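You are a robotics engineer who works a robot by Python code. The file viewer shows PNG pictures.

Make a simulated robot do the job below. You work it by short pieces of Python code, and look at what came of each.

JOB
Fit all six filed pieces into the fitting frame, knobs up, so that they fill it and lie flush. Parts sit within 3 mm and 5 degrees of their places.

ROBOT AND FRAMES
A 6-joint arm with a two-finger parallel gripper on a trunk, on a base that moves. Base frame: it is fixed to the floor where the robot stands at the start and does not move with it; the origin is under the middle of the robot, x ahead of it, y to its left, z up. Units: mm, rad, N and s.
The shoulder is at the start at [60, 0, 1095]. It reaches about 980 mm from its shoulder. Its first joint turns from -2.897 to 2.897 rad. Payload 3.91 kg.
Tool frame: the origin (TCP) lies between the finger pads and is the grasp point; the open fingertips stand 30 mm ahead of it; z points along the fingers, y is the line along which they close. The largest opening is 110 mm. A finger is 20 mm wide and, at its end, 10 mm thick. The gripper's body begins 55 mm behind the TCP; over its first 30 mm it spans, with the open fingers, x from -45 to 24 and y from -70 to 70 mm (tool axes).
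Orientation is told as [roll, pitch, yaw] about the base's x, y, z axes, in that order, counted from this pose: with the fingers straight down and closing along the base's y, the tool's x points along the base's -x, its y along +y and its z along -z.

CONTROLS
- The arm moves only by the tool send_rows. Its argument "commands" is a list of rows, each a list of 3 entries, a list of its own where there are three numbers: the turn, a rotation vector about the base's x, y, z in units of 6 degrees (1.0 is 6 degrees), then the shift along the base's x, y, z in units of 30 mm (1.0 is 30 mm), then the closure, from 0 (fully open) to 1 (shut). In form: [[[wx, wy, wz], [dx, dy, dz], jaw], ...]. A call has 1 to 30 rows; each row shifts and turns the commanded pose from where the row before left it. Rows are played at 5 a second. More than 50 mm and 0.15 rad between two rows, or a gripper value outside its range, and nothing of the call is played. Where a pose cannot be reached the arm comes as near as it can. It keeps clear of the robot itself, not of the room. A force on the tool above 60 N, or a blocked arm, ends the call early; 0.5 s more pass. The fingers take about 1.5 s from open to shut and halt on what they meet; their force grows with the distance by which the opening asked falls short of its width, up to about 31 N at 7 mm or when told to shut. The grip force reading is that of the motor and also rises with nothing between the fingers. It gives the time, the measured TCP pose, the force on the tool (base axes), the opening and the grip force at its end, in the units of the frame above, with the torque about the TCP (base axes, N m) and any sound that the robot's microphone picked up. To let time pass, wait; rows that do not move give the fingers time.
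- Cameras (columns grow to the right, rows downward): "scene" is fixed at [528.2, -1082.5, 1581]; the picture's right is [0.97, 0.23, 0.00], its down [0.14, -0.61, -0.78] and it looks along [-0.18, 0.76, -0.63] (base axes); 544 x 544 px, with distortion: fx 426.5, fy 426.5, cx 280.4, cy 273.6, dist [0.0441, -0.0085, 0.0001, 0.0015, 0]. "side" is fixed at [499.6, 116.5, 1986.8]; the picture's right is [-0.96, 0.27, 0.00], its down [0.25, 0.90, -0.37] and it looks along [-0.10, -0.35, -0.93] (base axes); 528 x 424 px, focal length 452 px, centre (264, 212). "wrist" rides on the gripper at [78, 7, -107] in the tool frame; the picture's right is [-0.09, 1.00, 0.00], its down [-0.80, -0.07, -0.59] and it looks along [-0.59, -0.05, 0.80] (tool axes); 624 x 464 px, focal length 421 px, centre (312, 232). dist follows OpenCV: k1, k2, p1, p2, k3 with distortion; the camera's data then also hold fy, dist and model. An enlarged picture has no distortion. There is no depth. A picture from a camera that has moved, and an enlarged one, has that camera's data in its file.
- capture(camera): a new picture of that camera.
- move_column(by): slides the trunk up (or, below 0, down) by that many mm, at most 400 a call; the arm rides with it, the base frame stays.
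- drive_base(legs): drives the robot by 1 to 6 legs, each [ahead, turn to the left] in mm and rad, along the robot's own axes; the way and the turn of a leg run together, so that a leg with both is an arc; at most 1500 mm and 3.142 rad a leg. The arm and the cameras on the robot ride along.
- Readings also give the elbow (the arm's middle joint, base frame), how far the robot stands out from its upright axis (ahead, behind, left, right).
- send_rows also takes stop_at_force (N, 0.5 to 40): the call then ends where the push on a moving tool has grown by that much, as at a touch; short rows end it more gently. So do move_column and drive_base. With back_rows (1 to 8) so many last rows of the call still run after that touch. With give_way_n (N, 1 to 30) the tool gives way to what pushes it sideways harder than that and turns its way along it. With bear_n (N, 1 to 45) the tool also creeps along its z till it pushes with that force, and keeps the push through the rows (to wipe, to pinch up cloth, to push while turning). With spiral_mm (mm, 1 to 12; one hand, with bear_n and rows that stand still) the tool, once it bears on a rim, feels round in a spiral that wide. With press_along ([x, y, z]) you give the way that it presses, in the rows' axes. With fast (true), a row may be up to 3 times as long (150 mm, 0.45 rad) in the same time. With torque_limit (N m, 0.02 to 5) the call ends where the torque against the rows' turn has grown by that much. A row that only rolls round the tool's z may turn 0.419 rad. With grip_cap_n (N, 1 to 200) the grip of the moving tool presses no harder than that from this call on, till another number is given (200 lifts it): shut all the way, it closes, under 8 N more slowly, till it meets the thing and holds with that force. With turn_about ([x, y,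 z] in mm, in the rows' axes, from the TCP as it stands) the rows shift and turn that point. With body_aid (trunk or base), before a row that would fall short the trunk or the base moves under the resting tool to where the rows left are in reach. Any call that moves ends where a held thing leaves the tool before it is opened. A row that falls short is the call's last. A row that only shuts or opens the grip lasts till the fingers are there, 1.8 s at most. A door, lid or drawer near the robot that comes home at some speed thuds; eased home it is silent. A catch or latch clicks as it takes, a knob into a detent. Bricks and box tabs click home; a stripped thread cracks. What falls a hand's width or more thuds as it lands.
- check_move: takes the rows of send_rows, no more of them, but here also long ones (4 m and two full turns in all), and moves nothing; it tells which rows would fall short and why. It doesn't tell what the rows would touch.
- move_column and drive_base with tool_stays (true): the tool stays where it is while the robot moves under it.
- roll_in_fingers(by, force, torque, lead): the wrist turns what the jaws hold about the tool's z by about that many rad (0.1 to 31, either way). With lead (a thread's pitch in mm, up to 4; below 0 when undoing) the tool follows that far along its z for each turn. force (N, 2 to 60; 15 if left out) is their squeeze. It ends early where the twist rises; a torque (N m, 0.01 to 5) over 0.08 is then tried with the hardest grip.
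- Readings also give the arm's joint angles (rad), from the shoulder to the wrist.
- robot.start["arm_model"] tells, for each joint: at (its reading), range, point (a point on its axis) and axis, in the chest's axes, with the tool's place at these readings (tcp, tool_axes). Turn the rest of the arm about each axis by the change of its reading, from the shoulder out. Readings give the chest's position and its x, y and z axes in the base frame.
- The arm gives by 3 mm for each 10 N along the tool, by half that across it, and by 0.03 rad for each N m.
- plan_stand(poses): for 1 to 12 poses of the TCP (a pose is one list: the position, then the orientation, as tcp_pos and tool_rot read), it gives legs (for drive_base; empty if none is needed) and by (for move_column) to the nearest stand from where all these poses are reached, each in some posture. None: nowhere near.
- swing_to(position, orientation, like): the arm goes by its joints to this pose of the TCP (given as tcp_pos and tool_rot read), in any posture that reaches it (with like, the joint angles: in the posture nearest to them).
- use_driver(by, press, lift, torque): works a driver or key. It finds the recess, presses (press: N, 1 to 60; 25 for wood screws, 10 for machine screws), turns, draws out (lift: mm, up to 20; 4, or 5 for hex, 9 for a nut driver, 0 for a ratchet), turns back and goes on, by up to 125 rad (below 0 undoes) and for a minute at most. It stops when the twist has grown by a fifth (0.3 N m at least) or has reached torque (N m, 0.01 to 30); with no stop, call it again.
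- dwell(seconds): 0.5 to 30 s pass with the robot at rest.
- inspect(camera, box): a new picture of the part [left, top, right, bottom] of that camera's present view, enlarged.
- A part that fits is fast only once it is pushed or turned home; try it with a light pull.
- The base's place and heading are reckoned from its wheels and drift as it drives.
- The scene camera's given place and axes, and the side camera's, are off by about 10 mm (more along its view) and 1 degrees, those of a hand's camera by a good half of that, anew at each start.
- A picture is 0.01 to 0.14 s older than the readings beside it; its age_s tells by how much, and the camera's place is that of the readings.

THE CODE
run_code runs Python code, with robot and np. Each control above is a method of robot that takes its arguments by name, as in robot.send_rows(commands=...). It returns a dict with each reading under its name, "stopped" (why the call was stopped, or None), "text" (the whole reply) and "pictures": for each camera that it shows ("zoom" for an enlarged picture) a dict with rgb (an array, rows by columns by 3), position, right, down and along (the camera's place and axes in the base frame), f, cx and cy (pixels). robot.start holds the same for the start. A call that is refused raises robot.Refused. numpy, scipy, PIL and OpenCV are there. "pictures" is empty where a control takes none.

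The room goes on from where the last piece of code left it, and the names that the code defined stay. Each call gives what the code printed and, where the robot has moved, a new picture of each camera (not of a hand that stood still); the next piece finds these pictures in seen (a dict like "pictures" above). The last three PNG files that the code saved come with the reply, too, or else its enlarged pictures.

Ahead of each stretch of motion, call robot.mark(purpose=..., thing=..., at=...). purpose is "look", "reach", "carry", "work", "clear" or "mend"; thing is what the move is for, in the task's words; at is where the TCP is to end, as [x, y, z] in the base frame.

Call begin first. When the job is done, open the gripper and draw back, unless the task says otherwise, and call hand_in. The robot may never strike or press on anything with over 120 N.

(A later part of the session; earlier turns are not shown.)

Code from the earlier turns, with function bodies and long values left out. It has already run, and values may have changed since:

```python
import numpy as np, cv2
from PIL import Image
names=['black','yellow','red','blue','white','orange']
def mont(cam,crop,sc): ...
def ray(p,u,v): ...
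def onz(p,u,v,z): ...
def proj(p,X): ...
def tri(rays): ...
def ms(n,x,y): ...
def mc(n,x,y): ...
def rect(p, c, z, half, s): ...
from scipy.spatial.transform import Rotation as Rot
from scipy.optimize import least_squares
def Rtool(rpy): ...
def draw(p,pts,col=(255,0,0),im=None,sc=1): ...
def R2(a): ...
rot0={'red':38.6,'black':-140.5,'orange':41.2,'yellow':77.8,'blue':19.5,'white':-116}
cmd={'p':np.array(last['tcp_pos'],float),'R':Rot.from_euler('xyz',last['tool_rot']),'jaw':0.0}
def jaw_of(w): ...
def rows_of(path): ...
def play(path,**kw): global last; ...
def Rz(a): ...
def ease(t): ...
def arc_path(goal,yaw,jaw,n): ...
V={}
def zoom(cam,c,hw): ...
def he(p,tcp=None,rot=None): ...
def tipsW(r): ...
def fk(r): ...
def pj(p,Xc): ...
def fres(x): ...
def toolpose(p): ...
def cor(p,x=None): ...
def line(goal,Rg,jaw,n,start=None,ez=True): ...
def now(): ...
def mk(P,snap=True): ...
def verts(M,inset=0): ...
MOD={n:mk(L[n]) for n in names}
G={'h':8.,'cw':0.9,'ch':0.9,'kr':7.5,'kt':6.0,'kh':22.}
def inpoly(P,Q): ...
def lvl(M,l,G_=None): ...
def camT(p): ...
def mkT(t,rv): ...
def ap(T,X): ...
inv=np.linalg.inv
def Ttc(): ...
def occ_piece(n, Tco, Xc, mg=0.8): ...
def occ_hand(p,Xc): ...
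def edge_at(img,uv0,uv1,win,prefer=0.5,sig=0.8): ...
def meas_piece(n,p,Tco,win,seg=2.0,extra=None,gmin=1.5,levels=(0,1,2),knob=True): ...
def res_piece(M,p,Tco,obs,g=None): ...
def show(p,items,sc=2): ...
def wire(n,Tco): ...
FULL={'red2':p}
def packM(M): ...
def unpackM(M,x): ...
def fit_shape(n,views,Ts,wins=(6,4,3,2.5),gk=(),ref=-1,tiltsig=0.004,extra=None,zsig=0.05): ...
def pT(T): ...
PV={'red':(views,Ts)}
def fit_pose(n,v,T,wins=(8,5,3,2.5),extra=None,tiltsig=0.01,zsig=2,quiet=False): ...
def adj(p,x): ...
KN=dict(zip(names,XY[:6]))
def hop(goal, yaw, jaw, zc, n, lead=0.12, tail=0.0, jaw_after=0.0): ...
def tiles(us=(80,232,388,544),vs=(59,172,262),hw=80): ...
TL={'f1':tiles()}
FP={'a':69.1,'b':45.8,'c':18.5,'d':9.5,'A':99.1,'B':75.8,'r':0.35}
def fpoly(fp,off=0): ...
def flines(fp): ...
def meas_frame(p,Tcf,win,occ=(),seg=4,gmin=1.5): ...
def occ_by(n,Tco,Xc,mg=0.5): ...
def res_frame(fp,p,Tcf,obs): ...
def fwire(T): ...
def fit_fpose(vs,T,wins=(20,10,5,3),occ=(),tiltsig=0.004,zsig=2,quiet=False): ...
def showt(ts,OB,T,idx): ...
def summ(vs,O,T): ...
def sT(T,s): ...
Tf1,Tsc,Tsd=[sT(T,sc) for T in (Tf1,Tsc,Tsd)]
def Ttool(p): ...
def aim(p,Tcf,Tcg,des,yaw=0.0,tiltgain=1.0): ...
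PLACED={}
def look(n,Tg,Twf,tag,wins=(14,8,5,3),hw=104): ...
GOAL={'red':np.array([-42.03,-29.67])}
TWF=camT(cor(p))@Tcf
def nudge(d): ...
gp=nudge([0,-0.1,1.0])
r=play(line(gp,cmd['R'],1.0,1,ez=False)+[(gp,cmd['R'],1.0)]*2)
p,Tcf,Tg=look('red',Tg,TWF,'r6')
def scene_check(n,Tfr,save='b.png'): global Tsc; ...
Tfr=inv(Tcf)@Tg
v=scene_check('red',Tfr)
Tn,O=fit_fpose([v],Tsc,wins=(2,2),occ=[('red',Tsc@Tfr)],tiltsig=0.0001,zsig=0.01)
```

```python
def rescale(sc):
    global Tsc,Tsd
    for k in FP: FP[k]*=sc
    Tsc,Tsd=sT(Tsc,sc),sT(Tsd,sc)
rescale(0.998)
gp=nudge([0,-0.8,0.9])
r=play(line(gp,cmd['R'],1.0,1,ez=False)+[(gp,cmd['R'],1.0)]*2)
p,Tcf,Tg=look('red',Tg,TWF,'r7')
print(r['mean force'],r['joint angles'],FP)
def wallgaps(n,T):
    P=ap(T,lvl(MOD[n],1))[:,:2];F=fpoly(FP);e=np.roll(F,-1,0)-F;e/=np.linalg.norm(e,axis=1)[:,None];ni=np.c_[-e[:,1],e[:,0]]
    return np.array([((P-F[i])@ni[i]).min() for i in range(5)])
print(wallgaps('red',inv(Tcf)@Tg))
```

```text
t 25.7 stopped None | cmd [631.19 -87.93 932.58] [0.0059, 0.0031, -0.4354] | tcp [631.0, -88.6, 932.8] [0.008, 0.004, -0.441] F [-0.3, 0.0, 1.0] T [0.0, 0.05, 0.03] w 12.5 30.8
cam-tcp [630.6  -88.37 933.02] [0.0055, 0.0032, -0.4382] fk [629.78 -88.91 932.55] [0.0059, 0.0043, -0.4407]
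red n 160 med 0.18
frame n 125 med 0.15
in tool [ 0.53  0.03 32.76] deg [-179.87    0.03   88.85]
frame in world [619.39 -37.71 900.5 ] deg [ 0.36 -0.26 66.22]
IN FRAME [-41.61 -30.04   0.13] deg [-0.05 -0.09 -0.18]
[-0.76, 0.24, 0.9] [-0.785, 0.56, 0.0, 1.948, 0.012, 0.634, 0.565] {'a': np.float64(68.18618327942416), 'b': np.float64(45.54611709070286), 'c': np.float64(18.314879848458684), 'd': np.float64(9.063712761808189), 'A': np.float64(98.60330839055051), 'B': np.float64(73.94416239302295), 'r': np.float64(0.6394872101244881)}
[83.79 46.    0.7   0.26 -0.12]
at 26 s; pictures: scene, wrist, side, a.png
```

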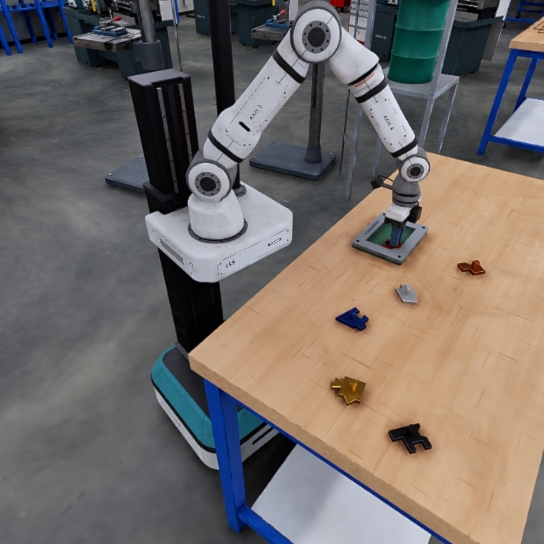

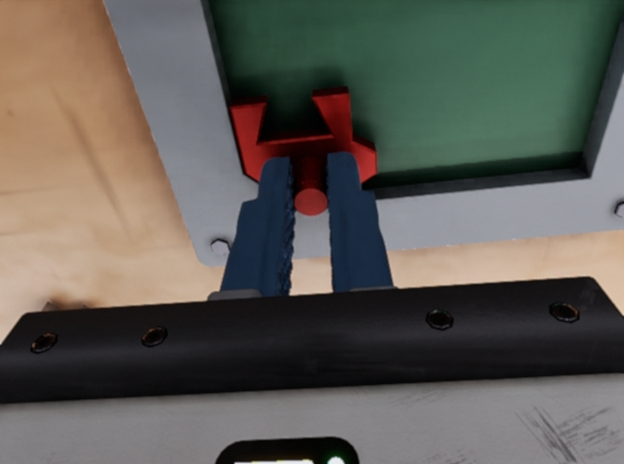

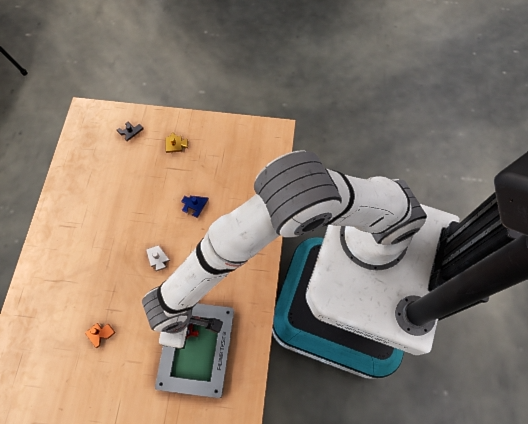

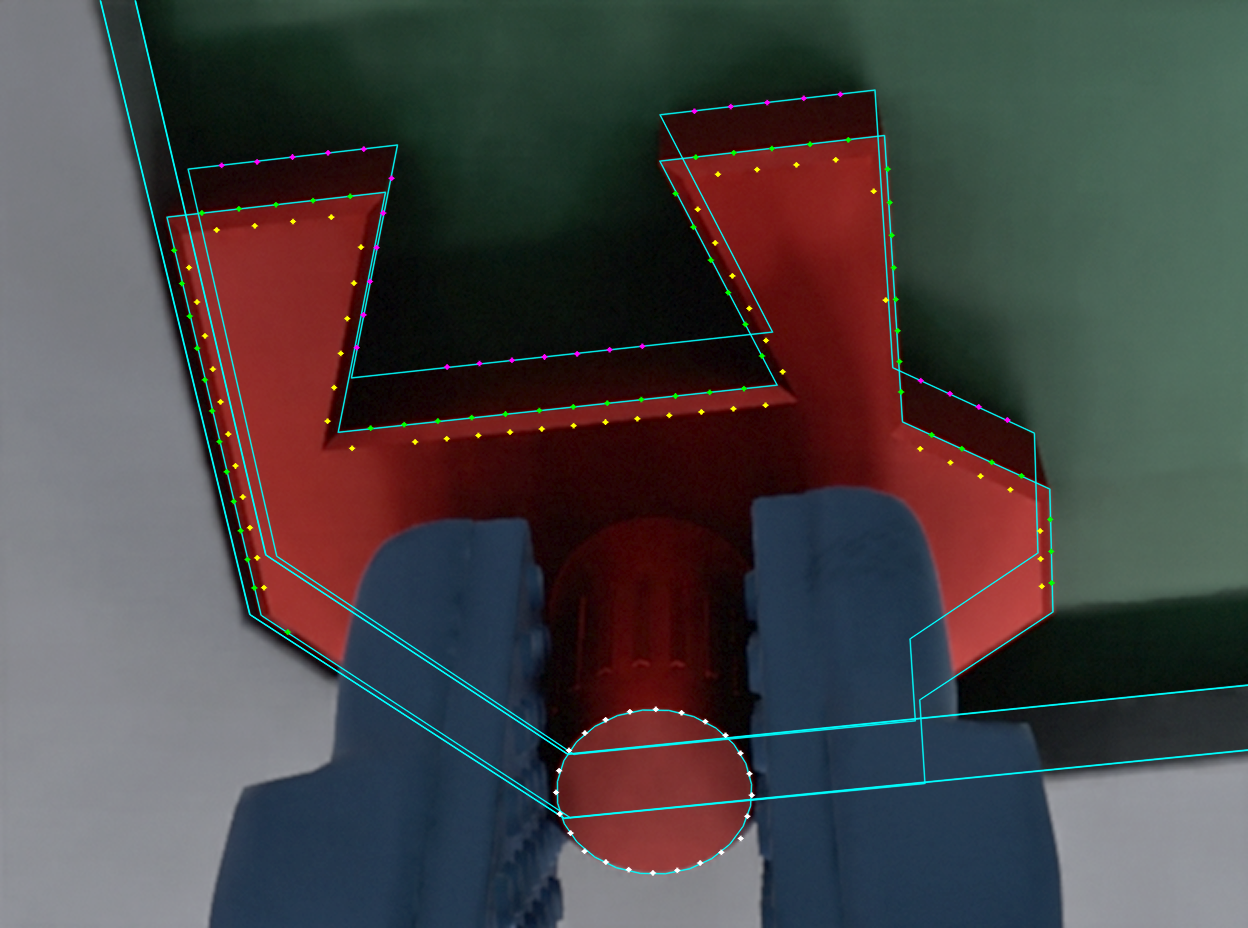

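```python
gp=nudge([-0.75,0.05,0.2])
r=play(line(gp,cmd['R'],1.0,1,ez=False)+[(gp,cmd['R'],1.0)]*2)
p,Tcf,Tg=look('red',Tg,TWF,'r8')
print(r['mean force'],r['joint angles']);print(wallgaps('red',inv(Tcf)@Tg))
```

```text
t 26.4 stopped None | cmd [630.84 -88.6  932.78] [0.0059, 0.0031, -0.4354] | tcp [631.0, -88.6, 933.1] [0.006, 0.005, -0.439] F [-1.0, 2.1, 1.1] T [0.03, 0.06, 0.06] w 12.5 31.1
cam-tcp [631.19 -89.05 932.78] [0.0068, 0.0038, -0.4388] fk [629.8  -89.79 932.56] [0.0078, 0.0054, -0.4408]
red n 160 med 0.17
frame n 126 med 0.17
in tool [ 0.55  0.05 32.73] deg [-179.9     0.04   88.84]
frame in world [620.26 -37.79 900.21] deg [ 0.33 -0.25 66.12]
IN FRAME [-42.16 -30.07   0.2 ] deg [-0.02 -0.19 -0.11]
[-1.56, 1.49, 0.47] [-0.782, 0.56, 0.0, 1.948, 0.016, 0.634, 0.559]
[84.35 46.07  0.14 -0.14 -0.13]
at 26 s; pictures: scene, wrist, side, a.png
```

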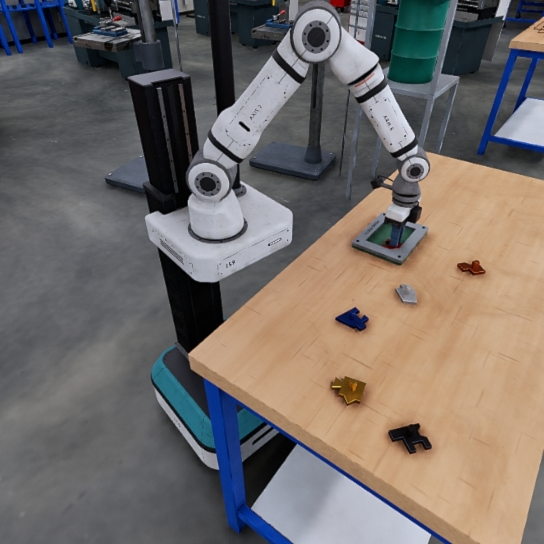

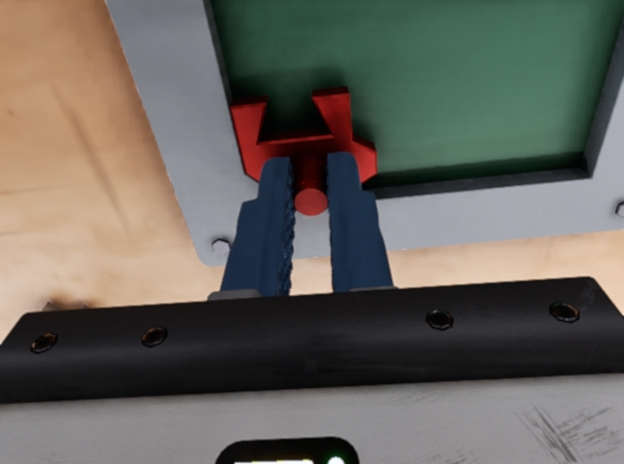

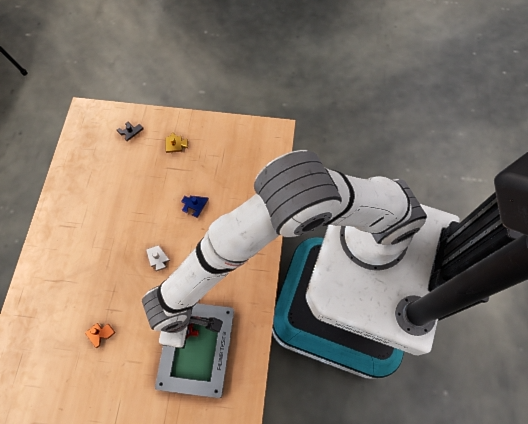

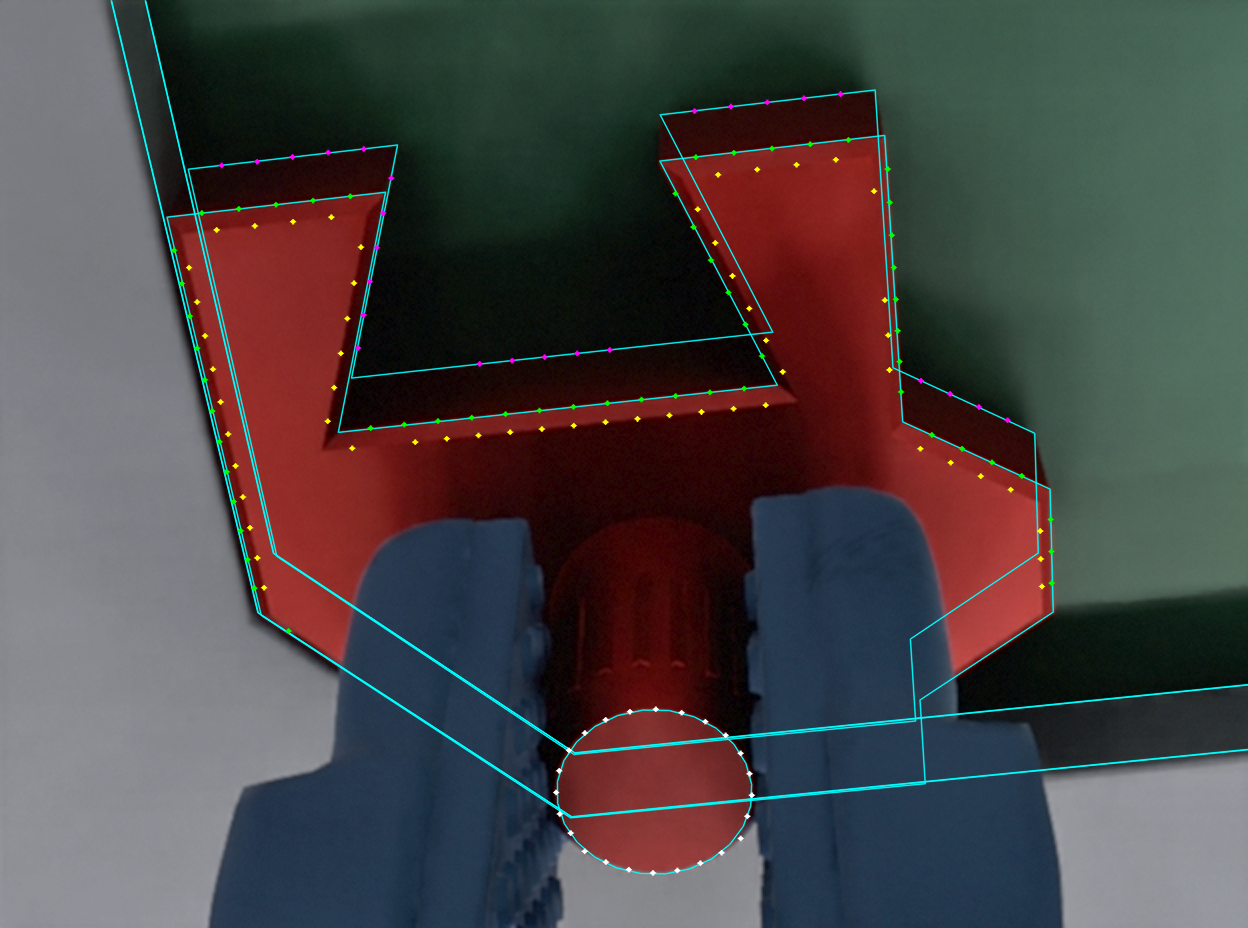

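```python
def flat(T): return mkT([T[0,3],T[1,3],0.15],[0,0,np.arctan2(T[1,0],T[0,0])])
PLACED['red']=flat(inv(Tcf)@Tg)
TWF=mkT([619.6,-37.7,900.5],[0,0,np.radians(66.1)])@mkT([0,0,0],np.radians([0.34,-0.21,0]))
za=complex(325.96,-444.84);zb=complex(612.3,-30.6);wa=complex(326.3,-444.6);wb=complex(619.6,-37.7)
KW={}
for n in names:
    z=wa+(complex(*KN[n])-za)*(wb-wa)/(zb-za);KW[n]=np.array([z.real,z.imag])
YW={n:np.radians(66.1-rot0[n]) for n in names};print(KW)
robot.mark(purpose='clear',thing='red filed piece',at=[float(x) for x in cmd['p']+[0,0,40]])
r=play([(cmd['p'],cmd['R'],jaw_of(28))]+line(cmd['p']+[0,0,36],cmd['R'],jaw_of(28),3,ez=False))
robot.mark(purpose='reach',thing='white filed piece',at=[*map(float,KW['white']),925])
p=now();FULL['r9']=p;TL['r9']=tiles();V['r9']=zoom('wrist',proj(cor(p),ap(TWF,PLACED['red'][:3,3]+[0,5,5]))[0],90)
r=play(hop([*KW['white'],985],np.radians(2),jaw_of(44),985,11,lead=0.05))
p=now()
def piece_view(n,p,Twp,mg=12):
    T=inv(camT(cor(p)))@Twp;uv=np.vstack([pj(p,X) for X in wire(n,T)]);lo,hi=uv.min(0),uv.max(0)
    return zoom('wrist',(lo+hi)/2,max((hi-lo)[0]/2+mg,((hi-lo)[1]/2+mg)*624/464)),T
V['white1'],T1=piece_view('white',p,mkT([*KW['white'],892],[0,0,YW['white']]))
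Image.fromarray(show(V['white1'],[(wire('white',T1),[])])).save('a.png')
```

```text
{'black': array([ 653.56, -653.71]), 'yellow': array([ 548.12, -580.14]), 'red': array([ 326.3, -444.6]), 'blue': array([ 533.65, -391.36]), 'white': array([ 659.73, -277.7 ]), 'orange': array([ 832.58, -139.87])}
t 28.1 stopped None | cmd [630.84 -88.6  968.78] [0.0059, 0.0031, -0.4354] | tcp [631.2, -88.6, 968.3] [0.003, 0.001, -0.44] F [-0.6, -0.4, 0.2] T [0.0, 0.02, 0.02] w 27.6 0.0
cam-tcp [631.14 -88.82 968.61] [0.0029, 0.001, -0.4397] fk [631.54 -89.64 968.33] [0.0054, 0.0005, -0.4391]
t 30.9 stopped None | cmd [ 659.73 -277.7   985.  ] [0.0, 0.0, 0.0349] | tcp [660.6, -278.4, 984.4] [0.002, 0.0, 0.03] F [-0.1, 1.5, -0.1] T [-0.03, -0.02, -0.02] w 43.5 0.1
cam-tcp [ 661.68 -279.05  984.94] [0.0007, -0.0004, 0.0307] fk [ 660.14 -279.62  984.64] [0.0024, -0.0001, 0.0292]
at 31 s; pictures: scene, wrist, side, a.png
```

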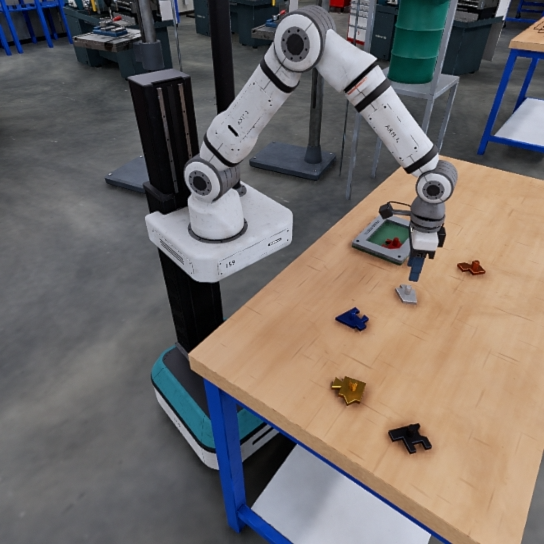

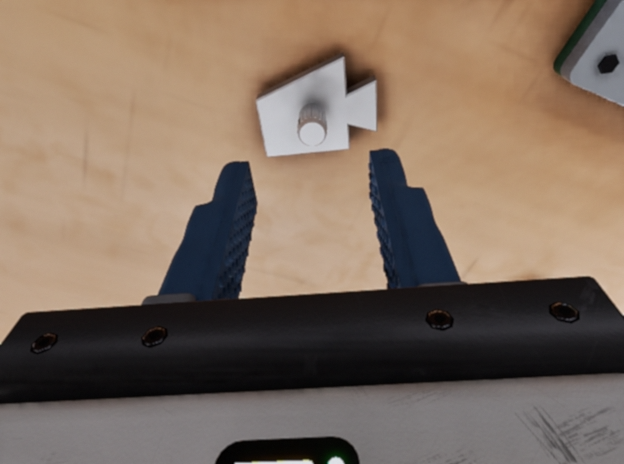

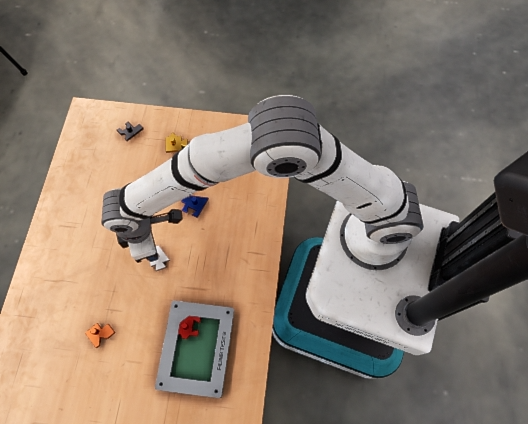

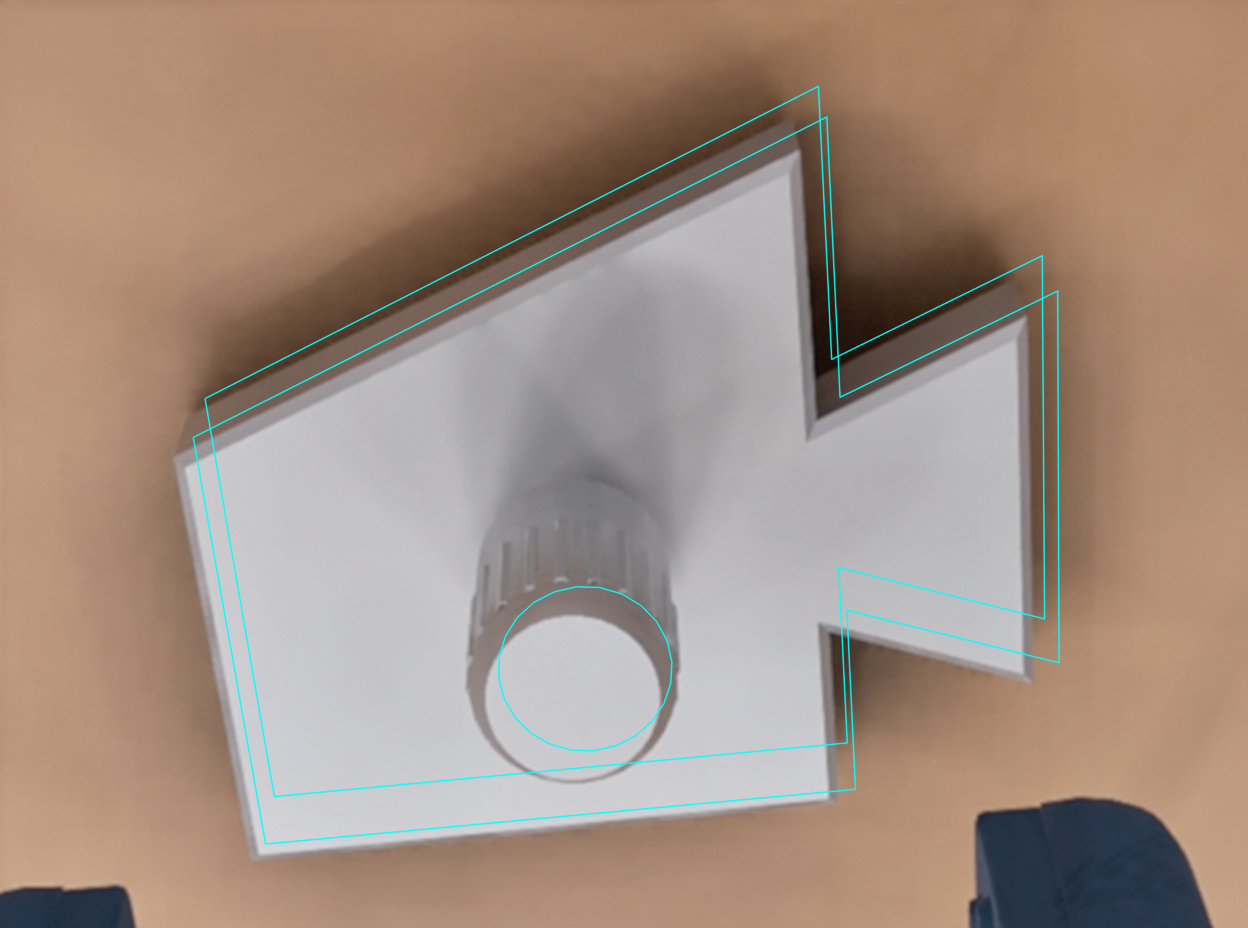

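```python
def init_model(n,v,pxs,kpx,yaw,ztop=892.2):
    q=cor(v);P=np.array([onz(q,a/2,b/2,ztop-0.85)[:2] for a,b in pxs]);kn=onz(q,kpx[0]/2,kpx[1]/2,ztop+G['kh'])[:2]
    e=np.roll(P,-1,0)-P;an=(np.arctan2(e[:,1],e[:,0])-yaw+np.pi/4)%(np.pi/2)-np.pi/4;k=np.abs(an)<0.12;w=np.linalg.norm(e,axis=1)**2
    yaw+=np.average(an[k],weights=w[k]);MOD[n]=mk((P-kn)@R2(yaw))
    return inv(camT(q))@mkT([*kn,ztop],[0,0,yaw])
T1=init_model('white',V['white1'],[(174,458),(800,148),(816,421),(1027,314),(1032,683),(831,633),(837,801),(251,860)],(573,697),YW['white'])
Ts,OB=fit_shape('white',[V['white1']],[T1],wins=(4,3,2.5,2.5))
print(pT(camT(cor(p))@Ts[0]),pT(Ttc()@Ts[0]));print(verts(MOD['white']),np.degrees(MOD['white']['th']))
Image.fromarray(show(V['white1'],[(wire('white',Ts[0]),OB[0])])).save('a.png')
# red after release
q=FULL['r9'];Tcf=inv(camT(cor(q)))@TWF
Tcf,OF=fit_fpose(TL['r9'],Tcf,occ=[('red',Tcf@PLACED['red'])],wins=(14,8,5,3))
Tr,O=fit_pose('red',V['r9'],Tcf@PLACED['red'],wins=(4,3,2.5),tiltsig=0.001)
print(pT(inv(Tcf)@Tr),pT(camT(cor(q))@Tcf))
Image.fromarray(show(V['r9'],[(wire('red',Tr)[:1]+fwire(Tcf),O[0])])).save('b.png')
```

```text
white [(211, 0.07)] {'h': 9.2, 'cw': 0.808, 'ch': 0.85, 'kr': 7.5, 'kt': 5.732, 'kh': 21.566}
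[ 661.63 -278.66  892.03] deg [   0.01   -0.13 -177.47] [ 0.08  0.32 92.9 ] deg [-179.95    0.15   -0.78]
[[-19.87  27.12]
 [-19.87 -18.2 ]
 [ -6.57 -18.2 ]
 [-12.19 -33.01]
 [ 14.71 -33.01]
 [  9.03 -18.18]
 [ 27.27 -18.18]
 [ 11.41  27.12]] [-180.    -90.    159.24  -90.     20.98  -90.     19.29   90.  ]
frame n 139 med 0.12
red n 163 med 0.15
[-42.23 -30.03  -0.08] deg [-0.22  0.02 -0.05] [619.6  -37.3  901.25] deg [ 0.26 -0.12 66.06]
at 31 s; pictures: a.png, b.png
```

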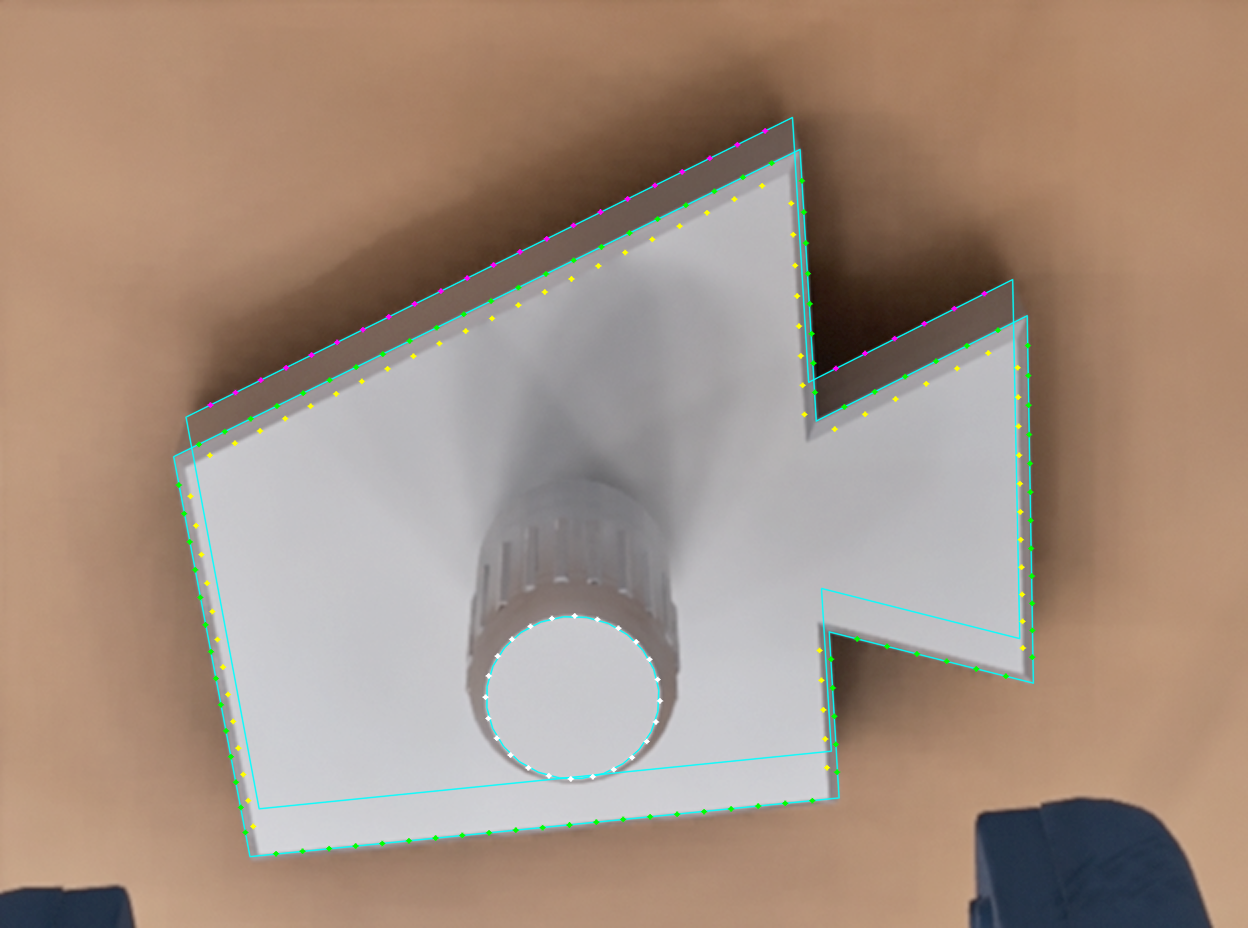

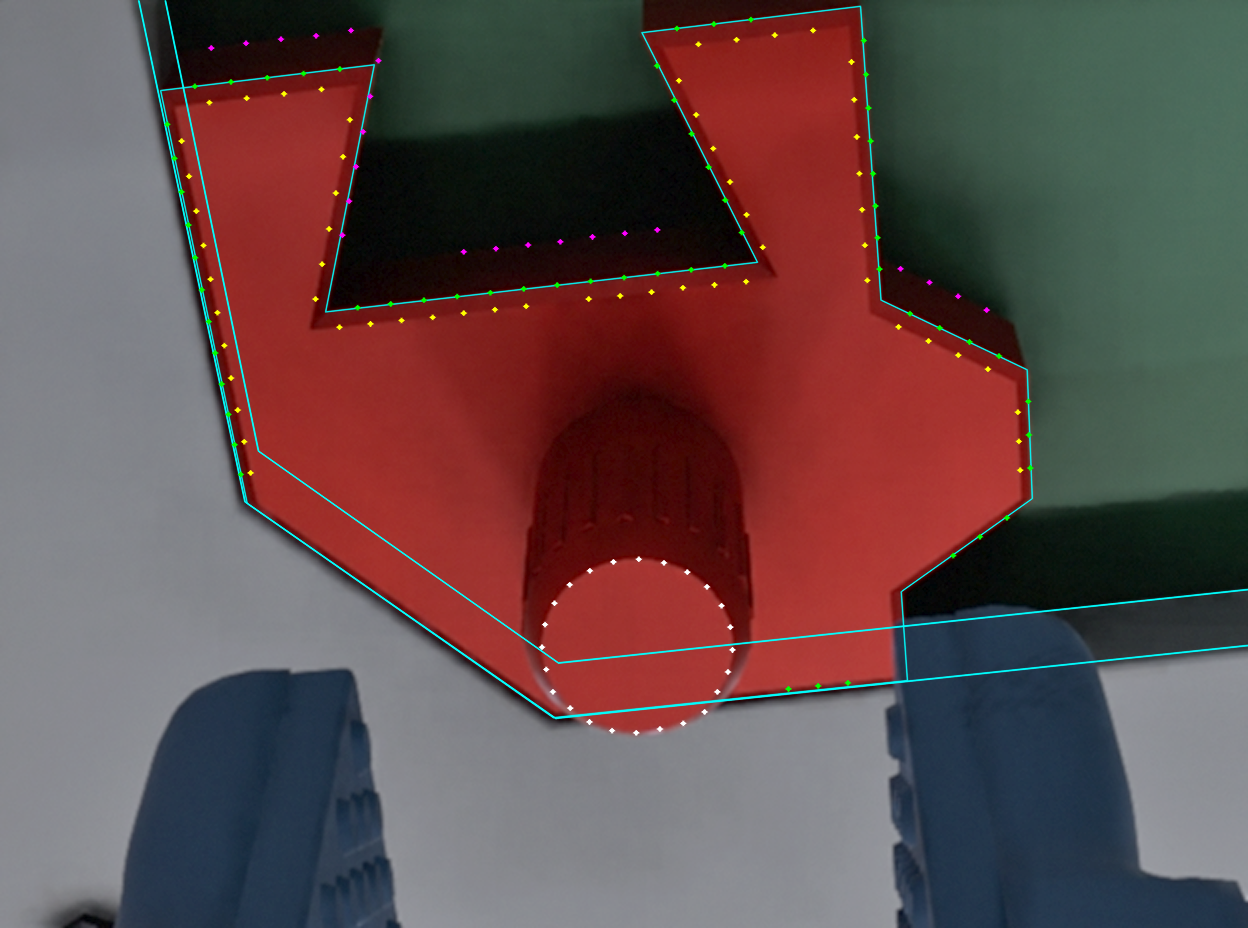

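```python
PLACED['red']=mkT([-42.2,-30.0,0.1],[0,0,np.radians(-0.07)])
def piece_tiles(n,p,T,hw=52):
    uv=np.vstack([pj(p,X) for X in wire(n,T)]);lo,hi=uv.min(0)-5,uv.max(0)+5;hh=hw*464/624
    nu=int(np.ceil((hi-lo)[0]/(2*hw-8)));nv=int(np.ceil((hi-lo)[1]/(2*hh-8)))
    return [zoom('wrist',(u,v),hw) for v in np.linspace(lo[1]+hh,hi[1]-hh,nv) for u in np.linspace(lo[0]+hw,hi[0]-hw,nu)]
WT=piece_tiles('white',p,Ts[0]);print(len(WT))
v=WT[-1];o=meas_piece('white',v,Ts[0],2.5)
Image.fromarray(np.vstack([show(v,[],3)[600:1350,700:1872],show(v,[(wire('white',Ts[0])[:1]+[ap(Ts[0],lvl(MOD['white'],0))],o)],3)[600:1350,700:1872]])).save('a.png')
```

```text
4
at 31 s; pictures: a.png
```

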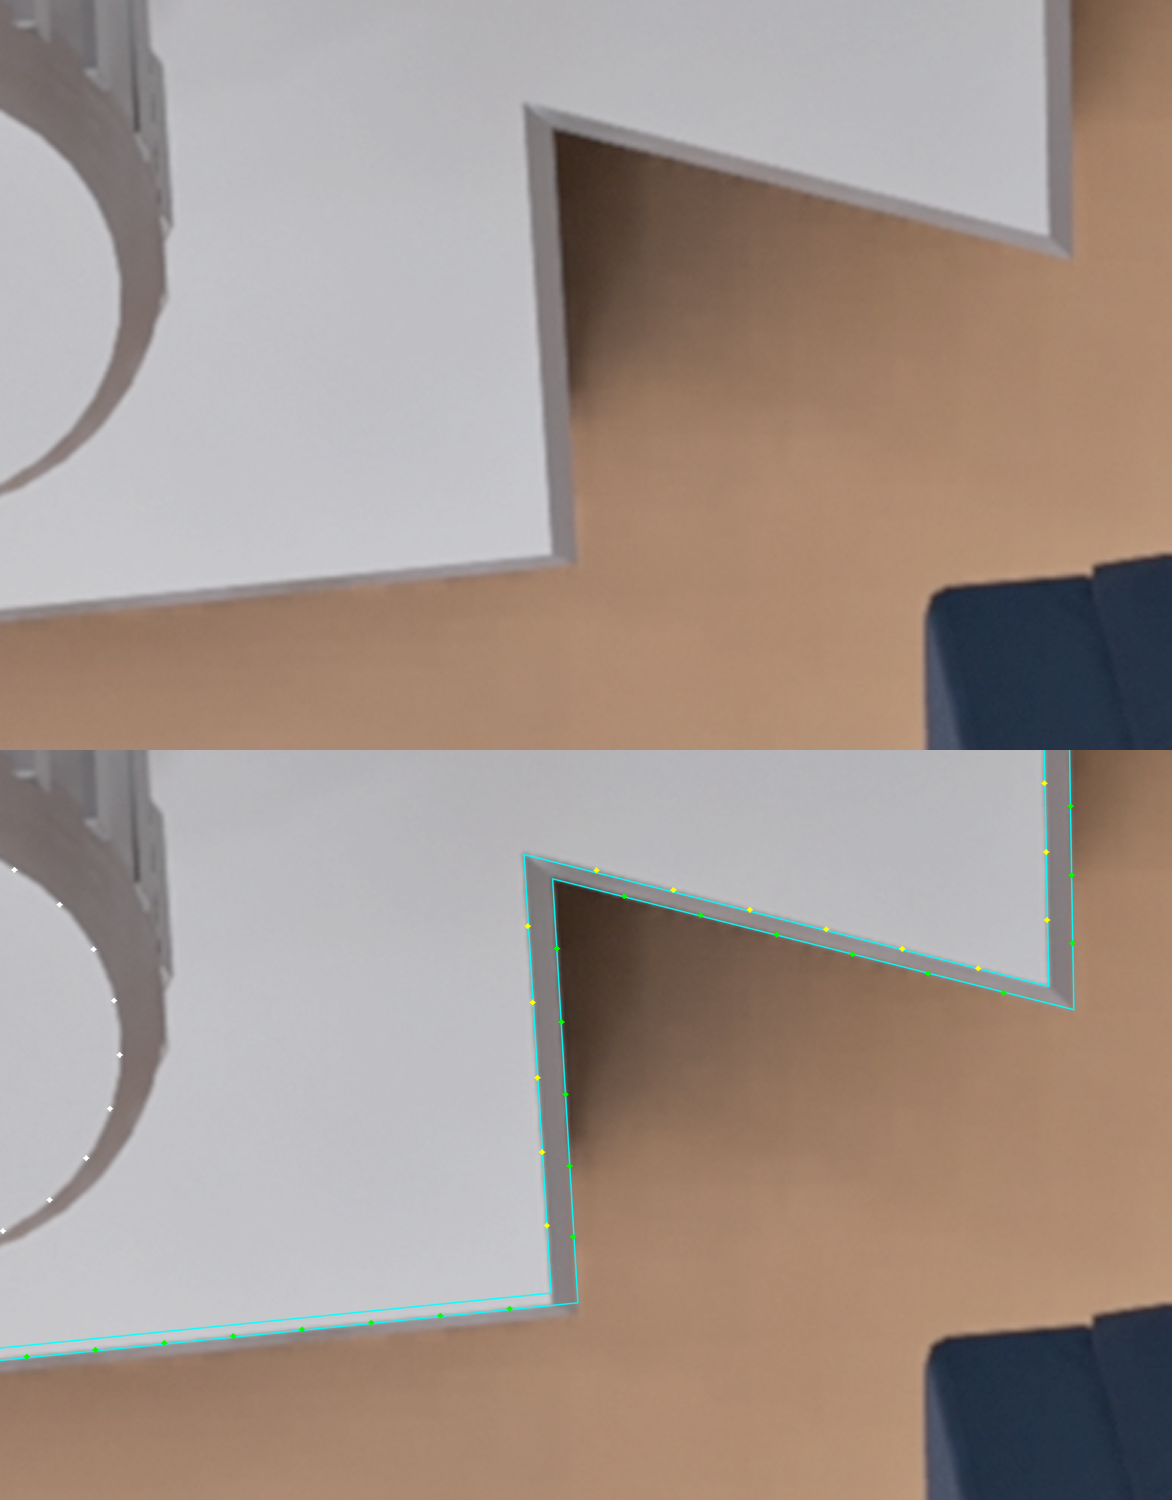

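```python
_mp=meas_piece
def meas_piece(n,p,Tco,win,**kw):
    o=_mp(n,p,Tco,win,**kw)
    if n=='white' and len(o):
        M=MOD[n];N=len(M['th']);U=[pj(p,ap(Tco,lvl(M,l))) for l in (0,1)]
        for i in range(N):
            t=U[1][(i+1)%N]-U[1][i];t/=np.linalg.norm(t)
            if abs(np.array([-t[1],t[0]])@(U[0][i]-U[1][i]))<4: o[(o[:,0]==i)&(o[:,1]==1),1]=0
    return o
def scaleM(n,s): MOD[n]['m']=MOD[n]['m']*s;MOD[n]['o']=MOD[n]['o']*s
def fit_shape2(n,sets,Ts,wins=(2.5,2),ref=0,tiltsig=0.003):
    T0=[T.copy() for T in Ts]
    for win in wins:
        OB=[[meas_piece(n,v,T,win) for v in vs] for vs,T in zip(sets,Ts)];M=MOD[n];x0=packM(M);nm=len(x0)
        un=lambda x:(unpackM(M,x[:nm]),[T@mkT(a[:3],a[3:]/30) for T,a in zip(Ts,x[nm:].reshape(-1,6))])
        def f(x):
            Q,TT=un(x);out=[res_piece(Q,v,T,o)/0.4 for vs,T,O in zip(sets,TT,OB) for v,o in zip(vs,O)]
            return np.concatenate(out+[(x[:nm]-x0)/1.0]+[(T[:3,2]-Tz[:3,2])/tiltsig for T,Tz in zip(TT,T0)]+[[(inv(TT[ref])[2,3]-inv(T0[ref])[2,3])/0.5]])
        s=least_squares(f,np.r_[x0,np.zeros(6*len(Ts))],loss='cauchy',f_scale=1.5);MOD[n],Ts=un(s.x)
    print(n,len(s.fun),np.median(np.abs(s.fun))*0.4);return Ts,OB
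MOD['white']['o'][0]+=0.36
Ts,OB=fit_shape2('white',[WT],Ts);P=verts(MOD['white']);print(P.T,pT(camT(cor(p))@Ts[0]))
sc=45.06/(P[0,1]-P[[1,5],1].mean());print(sc);scaleM('white',sc);T1=sT(Ts[0],sc);PV['white']=([WT],[T1])
def grab(n,p,T1,nrow=6):
    Tw=camT(cor(p))@T1;T=Ttool(p);print('piece in world',pT(Tw),'in tool',pT(Ttc()@T1))
    goal=cmd['p']+Tw[:3,3]+[0,0,33]-T[:3,3]
    path=line(goal,cmd['R'],jaw_of(28),nrow)+[(goal,cmd['R'],1.0)]
    r=play(path);q=now();v=zoom('wrist',(306,148),112)
    Tt=Ttc()@T1;Tt[:3,3]=[0,0,33]
    Tg,OB=fit_pose(n,v,inv(Ttc())@Tt,wins=(14,8,5,3,2.5));print('in tool',pT(Ttc()@Tg),'world',pT(camT(cor(q))@Tg))
    Image.fromarray(show(v,[(wire(n,Tg),OB[0])])).save('a.png');return q,Tg
p,Tg=grab('white',p,T1)
```

```text
white 465 0.05610627880858843
[[-20.2  -20.2   -6.51 -12.2   14.59   8.93  27.08  11.31]
 [ 27.06 -18.04 -18.04 -32.79 -32.79 -18.03 -18.03  27.06]] [ 661.2  -278.58  893.01] deg [  -0.14   -0.19 -177.42]
0.999297075059196
piece in world [ 661.14 -278.57  893.16] deg [  -0.14   -0.19 -177.42] in tool [ 0.56  0.42 91.78] deg [179.9    0.21  -0.82]
t 33.0 stopped None | cmd [ 659.19 -277.23  926.22] [0.0, 0.0, 0.0349] | tcp [658.8, -275.8, 926.6] [-0.003, -0.001, 0.032] F [-0.2, -0.3, -0.8] T [0.01, -0.04, 0.02] w 13.2 31.1
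cam-tcp [ 659.88 -277.25  925.31] [-0.0052, -0.0021, 0.0311] fk [ 658.81 -277.43  924.96] [-0.0019, -0.0009, 0.0307]
white n 154 med 0.1
in tool [-0.51  0.14 33.19] deg [179.61   0.24  -0.72] world [ 660.46 -277.27  892.12] deg [  -0.09   -0.13 -177.5 ]
at 33 s; pictures: scene, wrist, side, a.png
```

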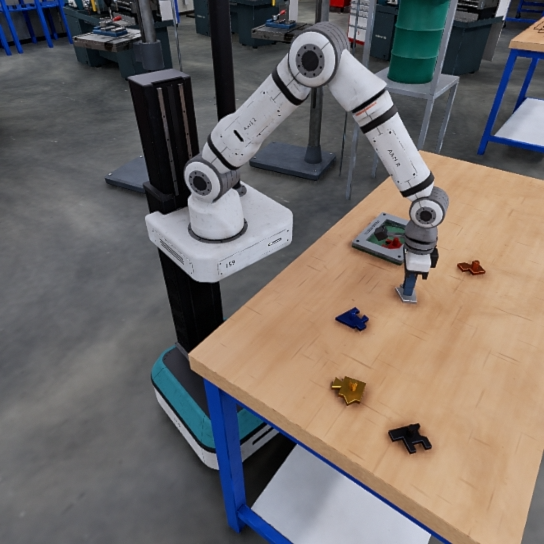

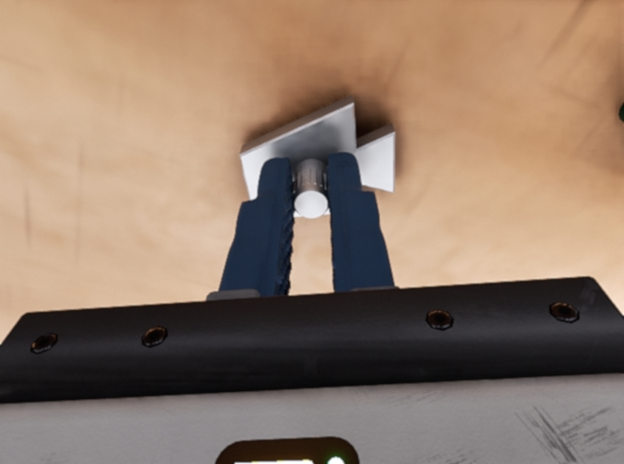

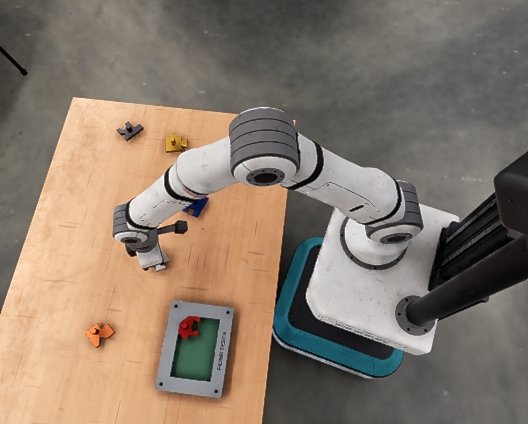

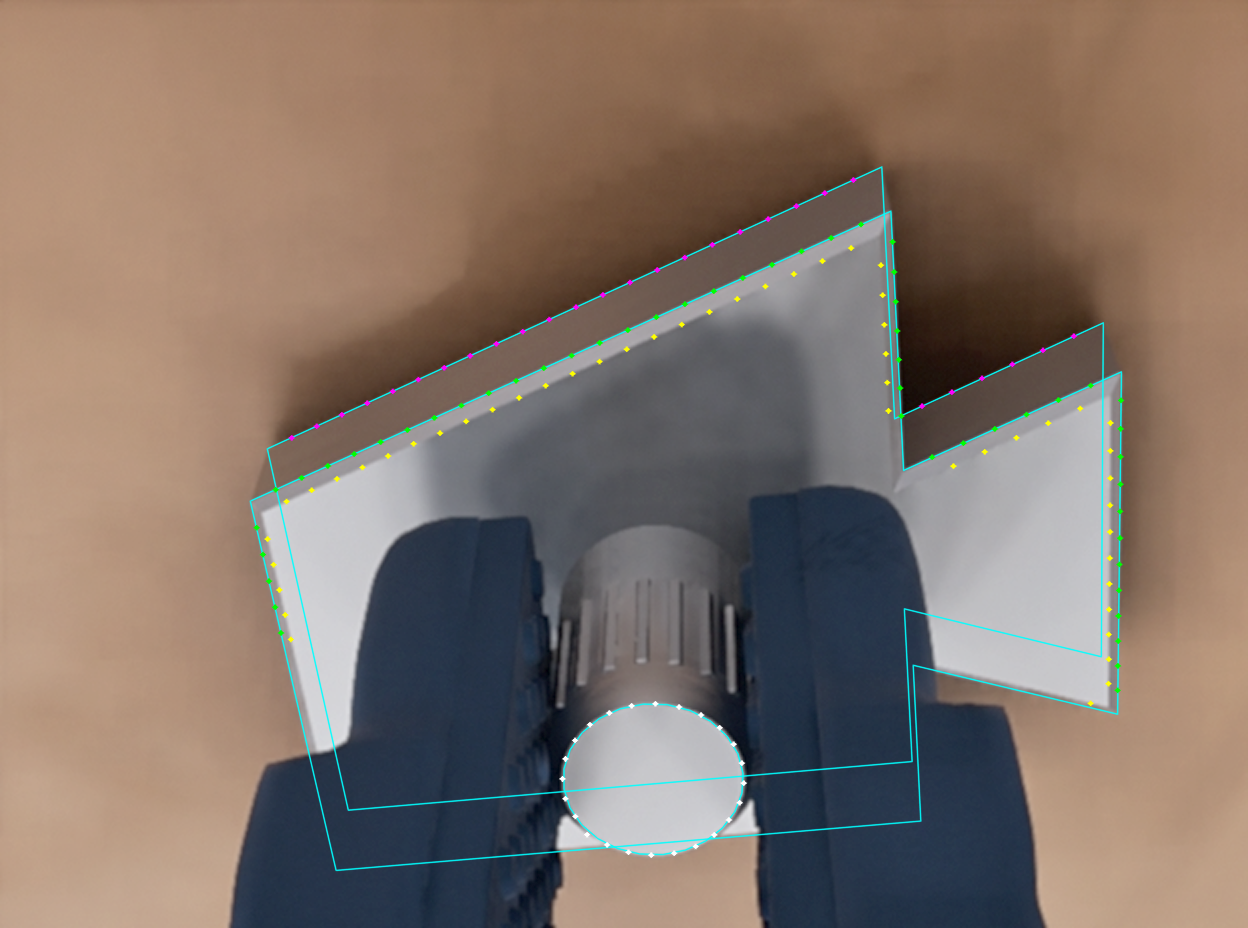

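```python
from scipy.optimize import minimize
def sdist(P,Q):
    a,b=P,np.roll(P,-1,0);e=b-a;t=np.clip(((Q[:,None]-a)*e).sum(-1)/(e*e).sum(-1),0,1)
    d=np.linalg.norm(Q[:,None]-a-t[...,None]*e,axis=-1).min(1);return np.where(inpoly(P,Q),-d,d)
def poly_at(n,T): return ap(T,lvl(MOD[n],2))[:,:2]
def gaps(n,T,others=None):
    others=PLACED if others is None else others
    P=poly_at(n,T);out={'frame':-sdist(fpoly(FP,0.05),P)}
    for m,Tm in others.items():
        if m!=n: Q=poly_at(m,Tm);out[m]=np.r_[sdist(Q,P),sdist(P,Q)]
    return out
def mingaps(n,T): return {k:round(float(v.min()),2) for k,v in gaps(n,T).items()}
def best(n,x0):
    f=lambda x:np.log(np.exp(-np.concatenate(list(gaps(n,mkT([x[0],x[1],0],[0,0,x[2]/30])).values()))*25).sum())/25
    s=minimize(f,np.r_[x0,0],method='Nelder-Mead',options={'initial_simplex':np.r_[x0,0]+np.vstack([np.zeros(3),np.eye(3)*0.3]),'xatol':0.003})
    print('best',n,s.x[:2],np.degrees(s.x[2]/30).round(2),mingaps(n,mkT([s.x[0],s.x[1],0],[0,0,s.x[2]/30])));return s.x[:2],s.x[2]/30
GOAL['white'],gy=best('white',[-47.8,17.9])
def carry(n,p,Tg,des,yaw,nrow,zc=982):
    gp,gR=aim(p,inv(camT(cor(p)))@TWF,Tg,des,yaw,tiltgain=0.0)
    y1=gR.as_euler('xyz')[2]
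    robot.mark(purpose='carry',thing=n+' filed piece',at=[float(gp[0]),float(gp[1]),933.0])
    p0=cmd['p'];y0=cmd['R'].as_euler('xyz')[2];path=[]
    for i in range(1,nrow+1):
        t=np.clip((i-2)/(nrow-5),0,1);s=ease(t);ty=np.clip((i-1)/(nrow-4),0,1);sy=0.6*ty+0.4*ease(ty)
        z=p0[2]+(zc-p0[2])*ease(min(1,i/6))+(gp[2]-zc)*ease(np.clip((i-(nrow-5))/5,0,1))
        path.append((np.r_[p0[:2]+(gp[:2]-p0[:2])*s,z],Rot.from_rotvec(np.array([0.003,0.002,0])*s)*Rz(y0+(y1-y0)*sy),1.0))
    path+=[path[-1]]
    t=robot.check_move(commands=rows_of(path))['text'];print(t,np.degrees([y0,y1]));assert t.startswith('every')
    return play(path)
r=carry('white',p,Tg,[*GOAL['white'],15],gy,22)
p,Tcf,Tg=look('white',Tg,TWF,'w1',wins=(30,20,10,5,3))
```

```text
best white [-47.72  17.87] -0.25 {'frame': 0.25, 'red': 0.26}
every row is in reach [   2.   -114.64]
t 37.9 stopped None | cmd [583.89 -73.64 949.53] [-0.0031, 0.0019, -2.0008] | tcp [584.1, -72.5, 948.7] [-0.006, 0.004, -2.0] F [-0.4, 0.7, -1.7] T [-0.02, 0.0, 0.0] w 13.2 31.0
cam-tcp [585.34 -72.72 949.13] [-0.0075, 0.0031, -1.9989] fk [583.29 -73.41 948.29] [-0.0071, 0.0022, -1.9989]
white n 151 med 0.16
frame n 105 med 0.13
in tool [-0.49  0.15 33.16] deg [179.56   0.39  -0.77]
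frame in world [622.09 -36.42 900.84] deg [-0.11 -0.18 66.13]
IN FRAME [-48.41  19.    15.31] deg [ 0.1  -0.39  0.11]
at 38 s; pictures: scene, wrist, side, a.png
```

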